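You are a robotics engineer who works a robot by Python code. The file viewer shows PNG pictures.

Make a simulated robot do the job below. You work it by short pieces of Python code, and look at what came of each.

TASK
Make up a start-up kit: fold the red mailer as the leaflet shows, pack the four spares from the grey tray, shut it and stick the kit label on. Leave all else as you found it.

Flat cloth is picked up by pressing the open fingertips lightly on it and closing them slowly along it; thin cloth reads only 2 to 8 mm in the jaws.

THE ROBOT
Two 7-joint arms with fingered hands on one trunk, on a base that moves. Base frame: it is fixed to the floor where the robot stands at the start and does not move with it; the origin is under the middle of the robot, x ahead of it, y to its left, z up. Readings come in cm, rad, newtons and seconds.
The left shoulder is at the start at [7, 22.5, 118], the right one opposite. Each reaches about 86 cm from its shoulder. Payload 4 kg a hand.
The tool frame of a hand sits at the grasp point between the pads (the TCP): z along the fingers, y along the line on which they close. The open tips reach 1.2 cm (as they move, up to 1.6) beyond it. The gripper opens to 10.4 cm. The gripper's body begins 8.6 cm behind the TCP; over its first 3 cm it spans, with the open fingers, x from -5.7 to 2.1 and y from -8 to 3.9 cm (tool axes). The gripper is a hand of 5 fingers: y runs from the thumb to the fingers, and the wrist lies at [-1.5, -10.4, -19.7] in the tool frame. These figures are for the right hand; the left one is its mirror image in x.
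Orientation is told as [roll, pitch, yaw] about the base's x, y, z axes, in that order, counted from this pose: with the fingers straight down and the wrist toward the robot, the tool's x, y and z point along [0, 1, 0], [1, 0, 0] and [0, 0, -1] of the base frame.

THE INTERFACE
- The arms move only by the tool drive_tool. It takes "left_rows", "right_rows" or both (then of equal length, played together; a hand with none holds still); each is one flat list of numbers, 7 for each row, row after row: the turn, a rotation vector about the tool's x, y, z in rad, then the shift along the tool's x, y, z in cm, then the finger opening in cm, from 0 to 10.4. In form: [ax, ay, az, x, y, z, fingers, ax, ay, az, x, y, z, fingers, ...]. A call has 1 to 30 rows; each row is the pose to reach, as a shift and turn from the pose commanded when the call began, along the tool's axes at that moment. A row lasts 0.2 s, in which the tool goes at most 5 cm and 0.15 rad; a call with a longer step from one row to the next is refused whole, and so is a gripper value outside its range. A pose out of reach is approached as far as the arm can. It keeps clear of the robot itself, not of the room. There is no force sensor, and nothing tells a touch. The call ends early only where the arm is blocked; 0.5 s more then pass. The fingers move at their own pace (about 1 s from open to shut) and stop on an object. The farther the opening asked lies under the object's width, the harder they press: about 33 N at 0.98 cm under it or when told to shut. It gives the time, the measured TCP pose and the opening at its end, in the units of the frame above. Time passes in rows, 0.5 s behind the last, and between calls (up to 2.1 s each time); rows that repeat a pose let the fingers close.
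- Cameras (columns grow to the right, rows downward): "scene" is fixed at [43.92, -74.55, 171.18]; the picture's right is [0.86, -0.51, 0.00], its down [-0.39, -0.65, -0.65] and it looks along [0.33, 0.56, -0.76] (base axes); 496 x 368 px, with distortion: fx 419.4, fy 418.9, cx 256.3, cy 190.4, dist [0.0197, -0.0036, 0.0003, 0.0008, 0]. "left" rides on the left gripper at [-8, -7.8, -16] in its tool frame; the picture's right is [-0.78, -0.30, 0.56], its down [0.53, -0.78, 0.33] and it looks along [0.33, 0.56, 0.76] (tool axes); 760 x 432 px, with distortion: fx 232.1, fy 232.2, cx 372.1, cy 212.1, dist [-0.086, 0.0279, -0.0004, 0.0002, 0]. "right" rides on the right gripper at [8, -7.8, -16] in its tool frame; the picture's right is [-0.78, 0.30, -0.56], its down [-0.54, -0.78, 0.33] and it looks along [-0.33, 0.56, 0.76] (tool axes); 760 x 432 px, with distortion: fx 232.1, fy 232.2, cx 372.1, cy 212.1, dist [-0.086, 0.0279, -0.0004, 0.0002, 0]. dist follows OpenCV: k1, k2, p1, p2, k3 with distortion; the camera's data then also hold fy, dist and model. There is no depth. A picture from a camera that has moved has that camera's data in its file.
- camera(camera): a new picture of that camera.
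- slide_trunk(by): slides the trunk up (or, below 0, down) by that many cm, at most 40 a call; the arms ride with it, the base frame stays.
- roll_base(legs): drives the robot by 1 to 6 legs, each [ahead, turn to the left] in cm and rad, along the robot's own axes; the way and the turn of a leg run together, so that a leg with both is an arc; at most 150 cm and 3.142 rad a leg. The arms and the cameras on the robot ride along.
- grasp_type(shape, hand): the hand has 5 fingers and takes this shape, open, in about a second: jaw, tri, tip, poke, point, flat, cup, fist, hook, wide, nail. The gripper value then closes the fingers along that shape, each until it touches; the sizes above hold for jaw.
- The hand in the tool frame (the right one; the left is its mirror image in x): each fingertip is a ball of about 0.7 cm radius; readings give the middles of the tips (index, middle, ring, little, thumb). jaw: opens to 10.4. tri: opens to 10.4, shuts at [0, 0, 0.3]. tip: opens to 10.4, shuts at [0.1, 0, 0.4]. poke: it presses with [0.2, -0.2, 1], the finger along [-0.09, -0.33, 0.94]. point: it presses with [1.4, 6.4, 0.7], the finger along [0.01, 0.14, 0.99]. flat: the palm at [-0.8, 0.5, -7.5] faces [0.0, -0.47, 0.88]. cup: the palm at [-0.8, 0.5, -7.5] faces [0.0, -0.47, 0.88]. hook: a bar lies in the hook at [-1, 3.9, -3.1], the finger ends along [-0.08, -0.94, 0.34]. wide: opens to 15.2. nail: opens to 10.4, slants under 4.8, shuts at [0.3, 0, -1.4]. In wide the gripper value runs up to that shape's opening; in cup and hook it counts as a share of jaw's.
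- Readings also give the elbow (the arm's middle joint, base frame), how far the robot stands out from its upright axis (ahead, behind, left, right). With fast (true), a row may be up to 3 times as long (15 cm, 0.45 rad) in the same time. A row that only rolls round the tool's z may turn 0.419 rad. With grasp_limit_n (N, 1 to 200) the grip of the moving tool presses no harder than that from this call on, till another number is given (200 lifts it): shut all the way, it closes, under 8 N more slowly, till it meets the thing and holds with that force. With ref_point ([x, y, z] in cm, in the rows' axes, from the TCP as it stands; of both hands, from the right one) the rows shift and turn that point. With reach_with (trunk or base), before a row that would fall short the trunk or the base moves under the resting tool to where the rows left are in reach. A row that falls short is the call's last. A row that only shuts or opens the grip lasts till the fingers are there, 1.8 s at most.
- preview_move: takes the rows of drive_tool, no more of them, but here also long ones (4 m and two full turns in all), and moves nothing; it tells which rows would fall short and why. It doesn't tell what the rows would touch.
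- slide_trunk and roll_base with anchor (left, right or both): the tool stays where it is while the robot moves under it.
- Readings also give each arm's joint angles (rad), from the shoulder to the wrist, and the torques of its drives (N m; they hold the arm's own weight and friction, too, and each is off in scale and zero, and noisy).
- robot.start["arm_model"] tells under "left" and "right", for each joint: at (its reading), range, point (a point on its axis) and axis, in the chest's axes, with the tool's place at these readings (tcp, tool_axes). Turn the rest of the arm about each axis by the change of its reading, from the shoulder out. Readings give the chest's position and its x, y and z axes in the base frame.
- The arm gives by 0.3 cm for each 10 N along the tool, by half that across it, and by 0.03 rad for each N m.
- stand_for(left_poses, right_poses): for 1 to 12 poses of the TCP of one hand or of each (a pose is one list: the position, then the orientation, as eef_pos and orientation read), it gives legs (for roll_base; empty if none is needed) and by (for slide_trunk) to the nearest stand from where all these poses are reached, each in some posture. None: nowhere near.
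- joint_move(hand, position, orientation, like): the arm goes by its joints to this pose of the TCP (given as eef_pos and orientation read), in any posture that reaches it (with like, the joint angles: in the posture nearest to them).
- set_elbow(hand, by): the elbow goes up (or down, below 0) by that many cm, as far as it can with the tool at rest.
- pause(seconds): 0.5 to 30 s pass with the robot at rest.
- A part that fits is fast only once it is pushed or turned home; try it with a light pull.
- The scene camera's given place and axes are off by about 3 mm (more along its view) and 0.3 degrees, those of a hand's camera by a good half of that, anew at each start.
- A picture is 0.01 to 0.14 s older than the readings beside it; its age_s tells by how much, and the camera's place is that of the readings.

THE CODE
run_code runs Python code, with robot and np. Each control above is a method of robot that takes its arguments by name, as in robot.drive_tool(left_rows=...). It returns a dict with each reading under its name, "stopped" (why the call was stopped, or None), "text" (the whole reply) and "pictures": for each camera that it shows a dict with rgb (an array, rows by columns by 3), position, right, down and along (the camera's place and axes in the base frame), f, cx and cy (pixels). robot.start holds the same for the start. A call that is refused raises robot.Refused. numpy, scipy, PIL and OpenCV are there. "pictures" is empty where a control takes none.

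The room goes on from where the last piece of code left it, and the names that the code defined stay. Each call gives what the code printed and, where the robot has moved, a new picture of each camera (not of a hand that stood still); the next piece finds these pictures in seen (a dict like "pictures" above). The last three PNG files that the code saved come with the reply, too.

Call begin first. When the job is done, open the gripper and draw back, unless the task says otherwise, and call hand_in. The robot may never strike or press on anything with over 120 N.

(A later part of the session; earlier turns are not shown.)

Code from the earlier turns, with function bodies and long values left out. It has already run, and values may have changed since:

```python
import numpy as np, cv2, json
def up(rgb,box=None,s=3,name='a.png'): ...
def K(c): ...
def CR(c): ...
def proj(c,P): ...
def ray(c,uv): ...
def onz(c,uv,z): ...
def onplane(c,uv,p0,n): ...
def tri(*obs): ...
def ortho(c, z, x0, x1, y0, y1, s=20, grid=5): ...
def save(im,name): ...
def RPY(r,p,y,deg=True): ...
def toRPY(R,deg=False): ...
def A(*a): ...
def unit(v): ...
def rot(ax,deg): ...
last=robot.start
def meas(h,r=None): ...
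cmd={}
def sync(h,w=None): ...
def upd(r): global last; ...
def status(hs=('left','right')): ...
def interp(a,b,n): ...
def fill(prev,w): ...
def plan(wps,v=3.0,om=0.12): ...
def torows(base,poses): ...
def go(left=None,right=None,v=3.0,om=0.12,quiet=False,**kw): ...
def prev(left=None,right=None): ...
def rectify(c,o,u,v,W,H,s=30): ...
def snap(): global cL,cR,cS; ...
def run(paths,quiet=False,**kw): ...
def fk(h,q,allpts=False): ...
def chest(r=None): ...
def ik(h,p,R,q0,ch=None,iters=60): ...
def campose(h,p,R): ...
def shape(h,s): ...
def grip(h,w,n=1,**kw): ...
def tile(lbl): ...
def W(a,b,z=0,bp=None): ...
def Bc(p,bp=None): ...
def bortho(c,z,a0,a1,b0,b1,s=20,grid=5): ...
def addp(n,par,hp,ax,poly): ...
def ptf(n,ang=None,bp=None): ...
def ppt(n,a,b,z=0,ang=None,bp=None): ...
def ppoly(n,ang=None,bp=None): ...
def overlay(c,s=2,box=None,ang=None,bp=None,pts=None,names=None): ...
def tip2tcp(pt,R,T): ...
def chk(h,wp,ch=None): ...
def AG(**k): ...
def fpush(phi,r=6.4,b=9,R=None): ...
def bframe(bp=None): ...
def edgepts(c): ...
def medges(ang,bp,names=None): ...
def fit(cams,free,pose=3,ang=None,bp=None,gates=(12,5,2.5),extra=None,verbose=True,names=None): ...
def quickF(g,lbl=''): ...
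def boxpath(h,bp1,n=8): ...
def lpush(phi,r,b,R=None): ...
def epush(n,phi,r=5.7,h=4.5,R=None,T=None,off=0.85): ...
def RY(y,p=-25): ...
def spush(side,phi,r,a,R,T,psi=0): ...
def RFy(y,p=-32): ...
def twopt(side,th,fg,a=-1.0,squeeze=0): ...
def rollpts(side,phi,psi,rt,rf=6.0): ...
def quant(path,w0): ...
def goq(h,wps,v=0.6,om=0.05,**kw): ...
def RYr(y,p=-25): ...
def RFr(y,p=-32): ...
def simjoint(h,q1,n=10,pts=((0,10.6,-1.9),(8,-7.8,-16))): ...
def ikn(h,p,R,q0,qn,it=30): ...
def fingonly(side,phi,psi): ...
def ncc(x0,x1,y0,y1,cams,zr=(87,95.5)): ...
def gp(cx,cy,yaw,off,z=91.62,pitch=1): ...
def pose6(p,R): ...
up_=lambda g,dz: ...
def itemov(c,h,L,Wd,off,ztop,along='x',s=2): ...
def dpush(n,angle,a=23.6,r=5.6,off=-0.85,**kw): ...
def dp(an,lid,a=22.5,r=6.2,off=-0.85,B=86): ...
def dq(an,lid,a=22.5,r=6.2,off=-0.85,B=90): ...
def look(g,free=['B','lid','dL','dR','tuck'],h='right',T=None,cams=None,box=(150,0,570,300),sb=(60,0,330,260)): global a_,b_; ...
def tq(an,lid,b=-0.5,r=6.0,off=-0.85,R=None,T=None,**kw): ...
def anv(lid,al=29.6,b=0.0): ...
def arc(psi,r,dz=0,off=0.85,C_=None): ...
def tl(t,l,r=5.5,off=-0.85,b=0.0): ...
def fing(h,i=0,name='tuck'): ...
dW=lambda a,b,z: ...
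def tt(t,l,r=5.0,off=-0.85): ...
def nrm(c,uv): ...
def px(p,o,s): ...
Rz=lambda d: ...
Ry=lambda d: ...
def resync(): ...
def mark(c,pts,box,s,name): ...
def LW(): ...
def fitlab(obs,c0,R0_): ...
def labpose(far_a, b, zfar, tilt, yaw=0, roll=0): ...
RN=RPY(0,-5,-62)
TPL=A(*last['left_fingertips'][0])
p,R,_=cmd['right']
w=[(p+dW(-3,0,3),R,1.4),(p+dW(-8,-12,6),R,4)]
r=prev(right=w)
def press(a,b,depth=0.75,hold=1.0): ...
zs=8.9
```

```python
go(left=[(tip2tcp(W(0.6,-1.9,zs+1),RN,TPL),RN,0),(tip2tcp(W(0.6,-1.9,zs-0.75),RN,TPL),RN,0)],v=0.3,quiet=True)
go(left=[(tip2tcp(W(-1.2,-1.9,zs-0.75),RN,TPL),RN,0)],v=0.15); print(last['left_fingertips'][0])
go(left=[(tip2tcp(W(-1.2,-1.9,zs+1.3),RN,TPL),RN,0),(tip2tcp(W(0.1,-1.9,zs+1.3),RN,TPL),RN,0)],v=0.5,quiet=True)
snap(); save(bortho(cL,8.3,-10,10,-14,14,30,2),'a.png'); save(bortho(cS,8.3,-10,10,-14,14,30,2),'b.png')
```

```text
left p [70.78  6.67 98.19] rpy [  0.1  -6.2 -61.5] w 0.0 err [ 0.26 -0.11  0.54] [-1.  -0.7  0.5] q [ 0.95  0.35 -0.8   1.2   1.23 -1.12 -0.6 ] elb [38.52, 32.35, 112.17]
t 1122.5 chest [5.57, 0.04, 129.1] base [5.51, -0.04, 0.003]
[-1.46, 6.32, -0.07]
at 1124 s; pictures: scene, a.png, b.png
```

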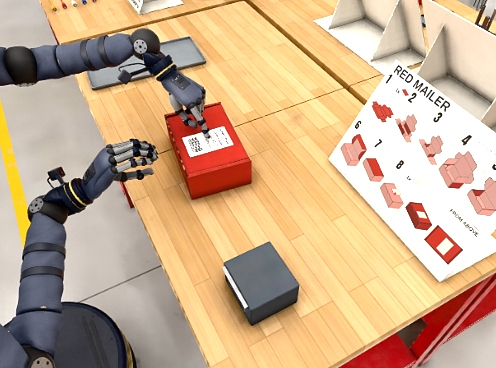

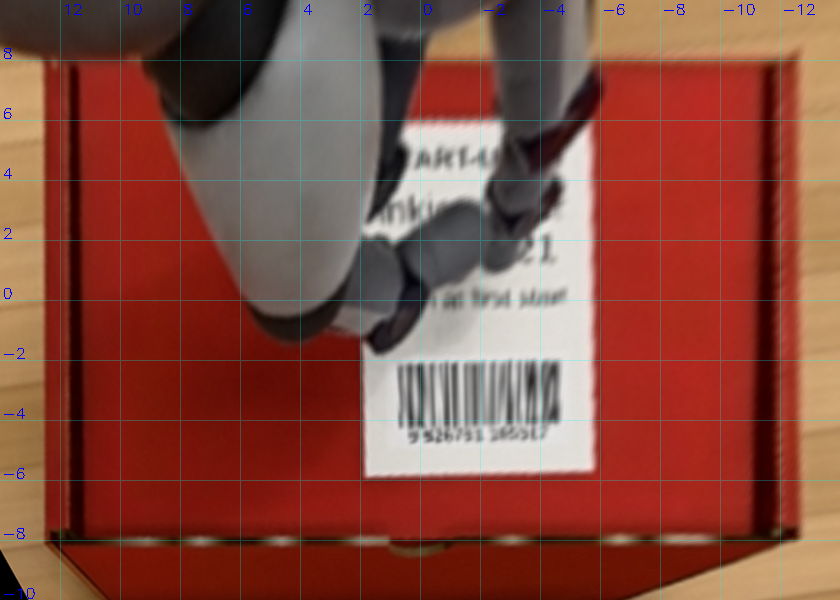

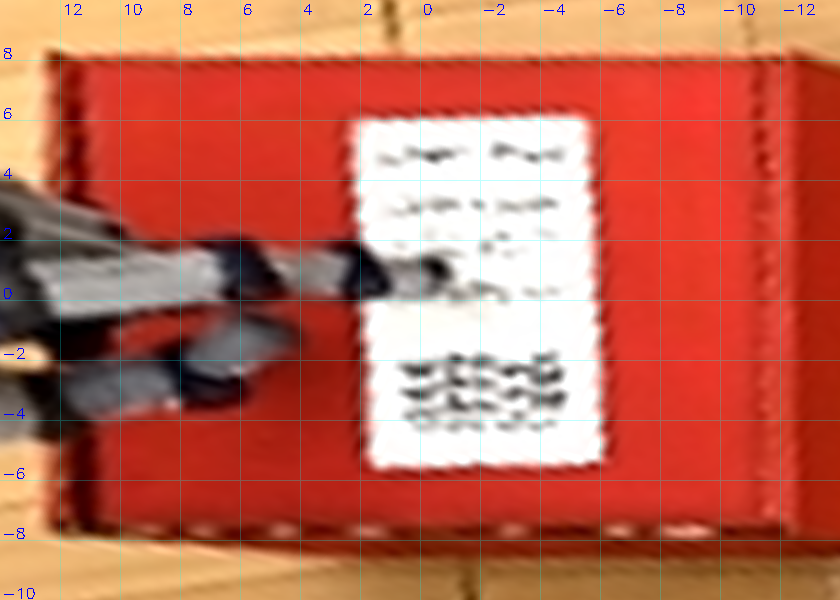

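```python
zf=lambda a: 8.33-(8-a)*0.017+0.7
for b in [0.9,-1.0,-2.8,-4.6]:
    go(left=[(tip2tcp(W(4.9,b,zf(4.9)+1.2),RN,TPL),RN,0)],v=1.5,quiet=True)
    go(left=[(tip2tcp(W(4.9,b,zf(4.9)-0.7),RN,TPL),RN,0)],v=0.35,quiet=True)
    go(left=[(tip2tcp(W(-4.9,b,zf(-4.9)-0.85),RN,TPL),RN,0)],v=0.45,quiet=True)
    go(left=[(tip2tcp(W(-4.9,b,zf(-4.9)+1.3),RN,TPL),RN,0)],v=0.6,quiet=True)
go(left=[(tip2tcp(W(5,6,17),RN,TPL),RN,0)],v=2,quiet=True)
snap(); save(bortho(cL,8.3,-10,10,-14,14,30,2),'a.png'); save(bortho(cS,8.3,-10,10,-14,14,30,2),'b.png')
```

```text
at 1165 s; pictures: scene, left, a.png, b.png
```

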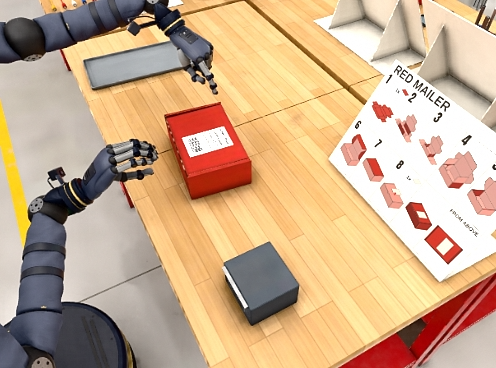

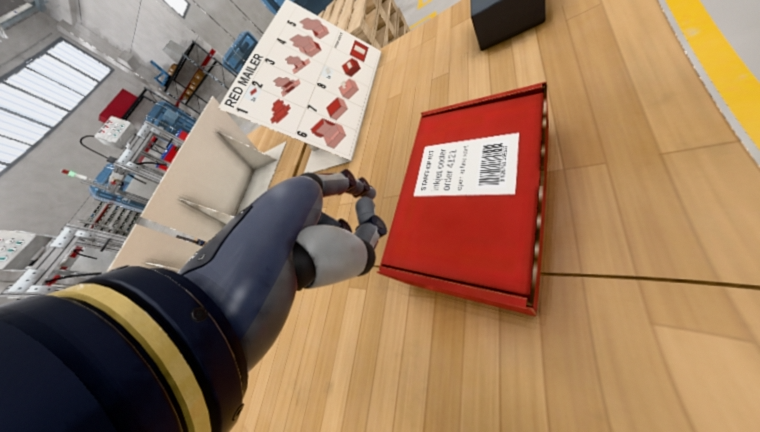

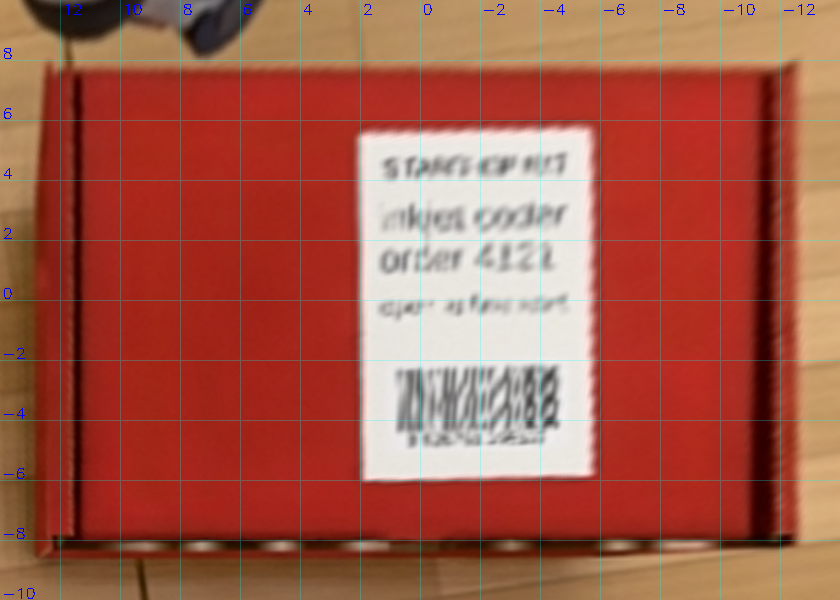

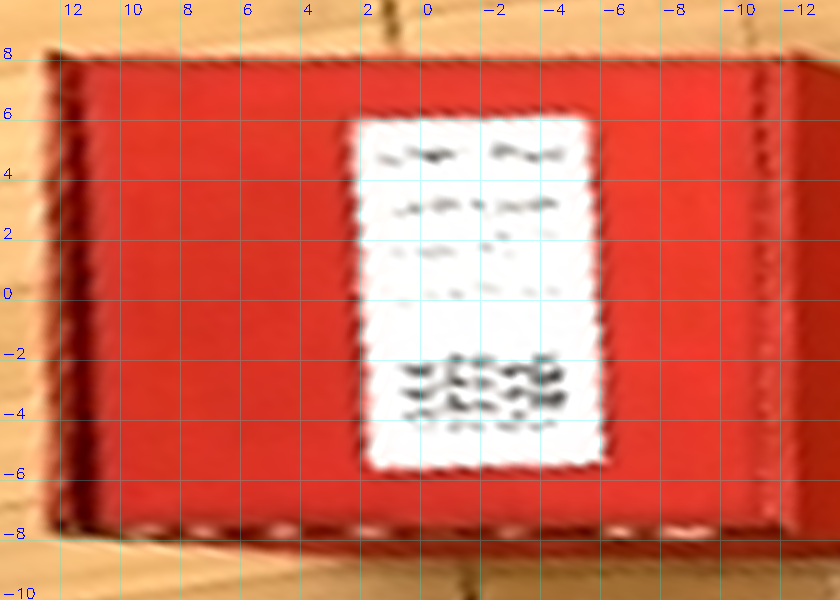

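```python
wl=[(A(62,28,112),RPY(0,-18,-40),0)]
r=prev(left=wl); assert 'every row' in r['text']
go(left=wl,v=2.5,quiet=True)
shape('left','jaw'); cmd['left'][2]=10.4
p,R,_=cmd['right']
wr=[(A(50,-24,110),R,4),(A(50,-24,110),R,10.4)]
r=prev(right=wr); assert 'every row' in r['text']
go(right=wr,v=2,quiet=True); grip('right',10.4,3)
upd(robot.roll_base(legs=[[-8,0]])); resync()
upd(robot.pause(seconds=20)); status()
snap()
s0=robot.start['pictures']['scene']['rgb']
up(np.hstack([s0,cS['rgb']]),None,1.6,'a.png')
up(cv2.addWeighted(s0,0.5,cS['rgb'],0.5,0),None,2.2,'b.png')
up(cS['rgb'],(150,90,270,210),7,'c.png')
```

```text
every row is in reach
left fingertips at the last pose, as now bent (base frame): [[65.6, 23.1, 113.8], [60.8, 30.3, 117.2], [61.4, 31.7, 117.5], [62.1, 32.8, 118.0], [62.5, 25.3, 115.4]]
every row is in reach
right fingertips at the last pose, as now bent (base frame): [[51.4, -23.3, 112.2], [51.1, -25.0, 112.4], [50.7, -26.5, 112.7], [49.4, -28.0, 113.4], [49.4, -24.2, 107.1]]
left p [ 54.17  27.92 111.77] rpy [  0.1 -18.  -39.7] w 10.27 err [-0.01  0.01 -0.03] [ 0.1 -0.1  0. ] q [ 0.62  1.05 -0.39  1.85  1.44 -1.01 -0.25] elb [15.9, 50.73, 116.49]
right p [ 41.91 -23.9  109.95] rpy [-12.5 -71.5   6.5] w 9.74 err [-0.17 -0.11  0.16] [ 0.  -0.1  0.1] q [ 0.1   1.1  -1.02  2.38  1.77  1.33 -1.38] elb [7.5, -51.25, 113.01]
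t 1198.4 chest [-2.37, -0.04, 129.12] base [-1.82, -0.18, 0.003]
at 1200 s; pictures: scene, right, left, a.png, b.png, c.png
```

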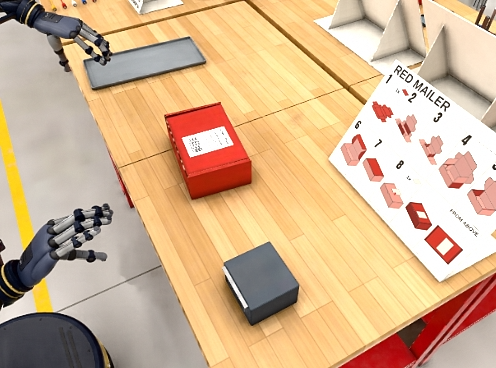

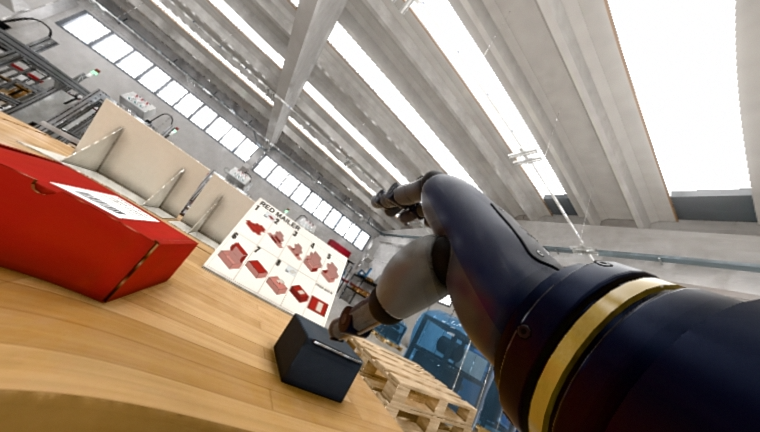

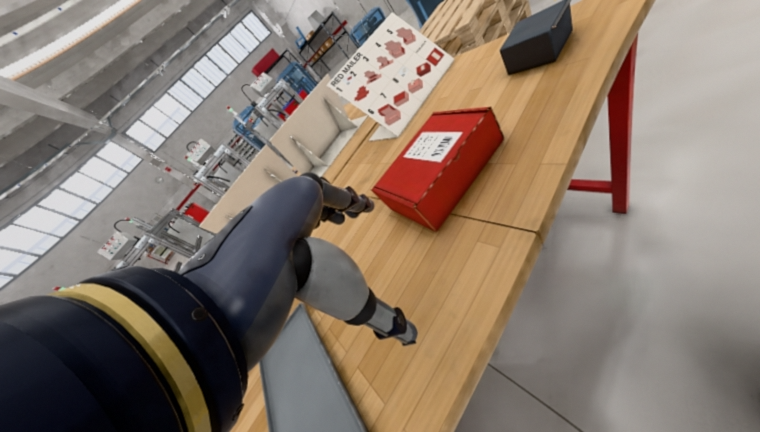

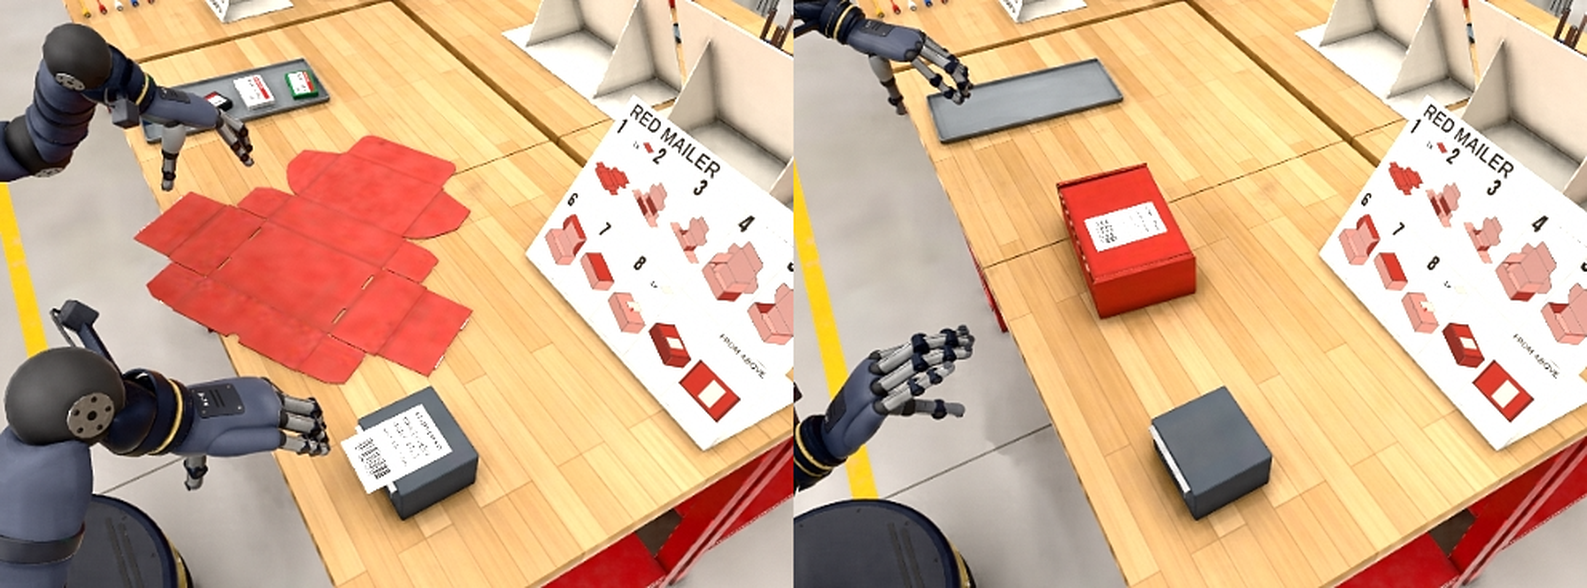

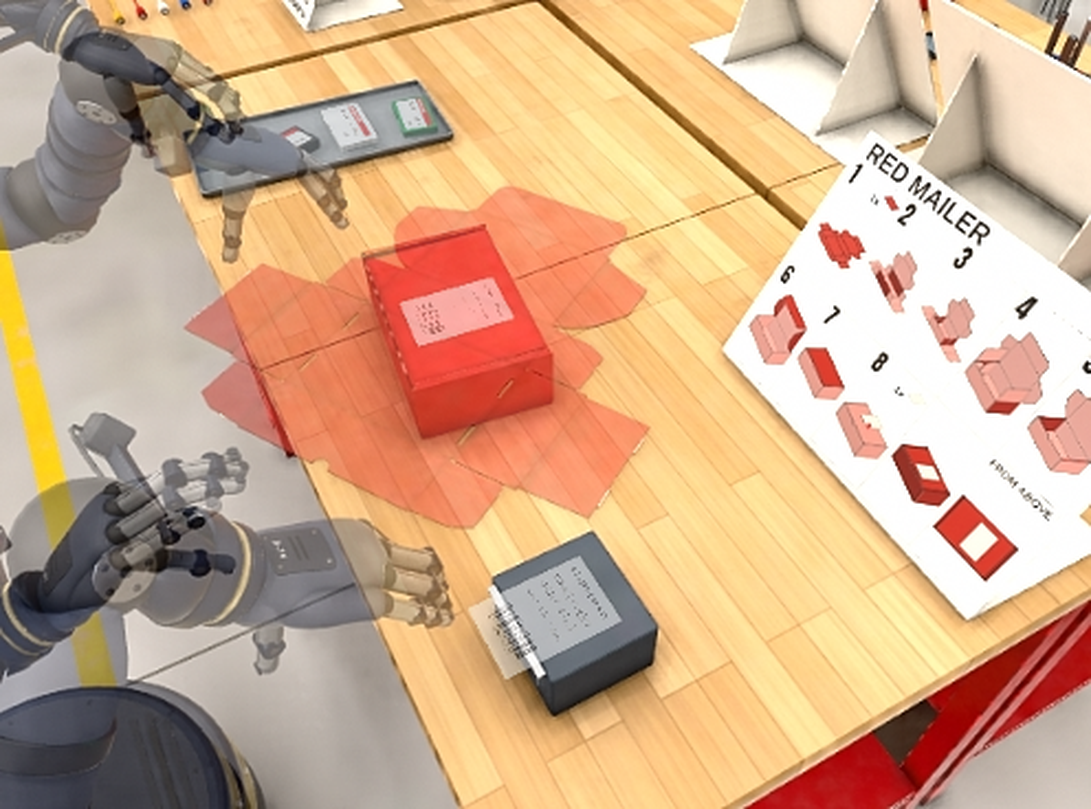

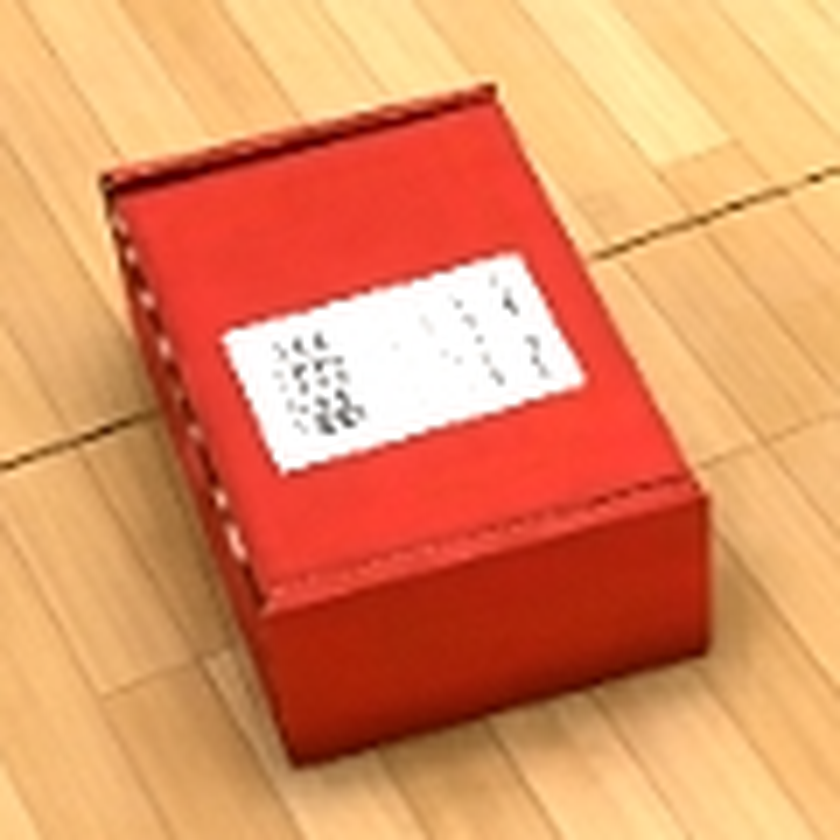

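Request:
hand_in()

```text
Handed in.
```

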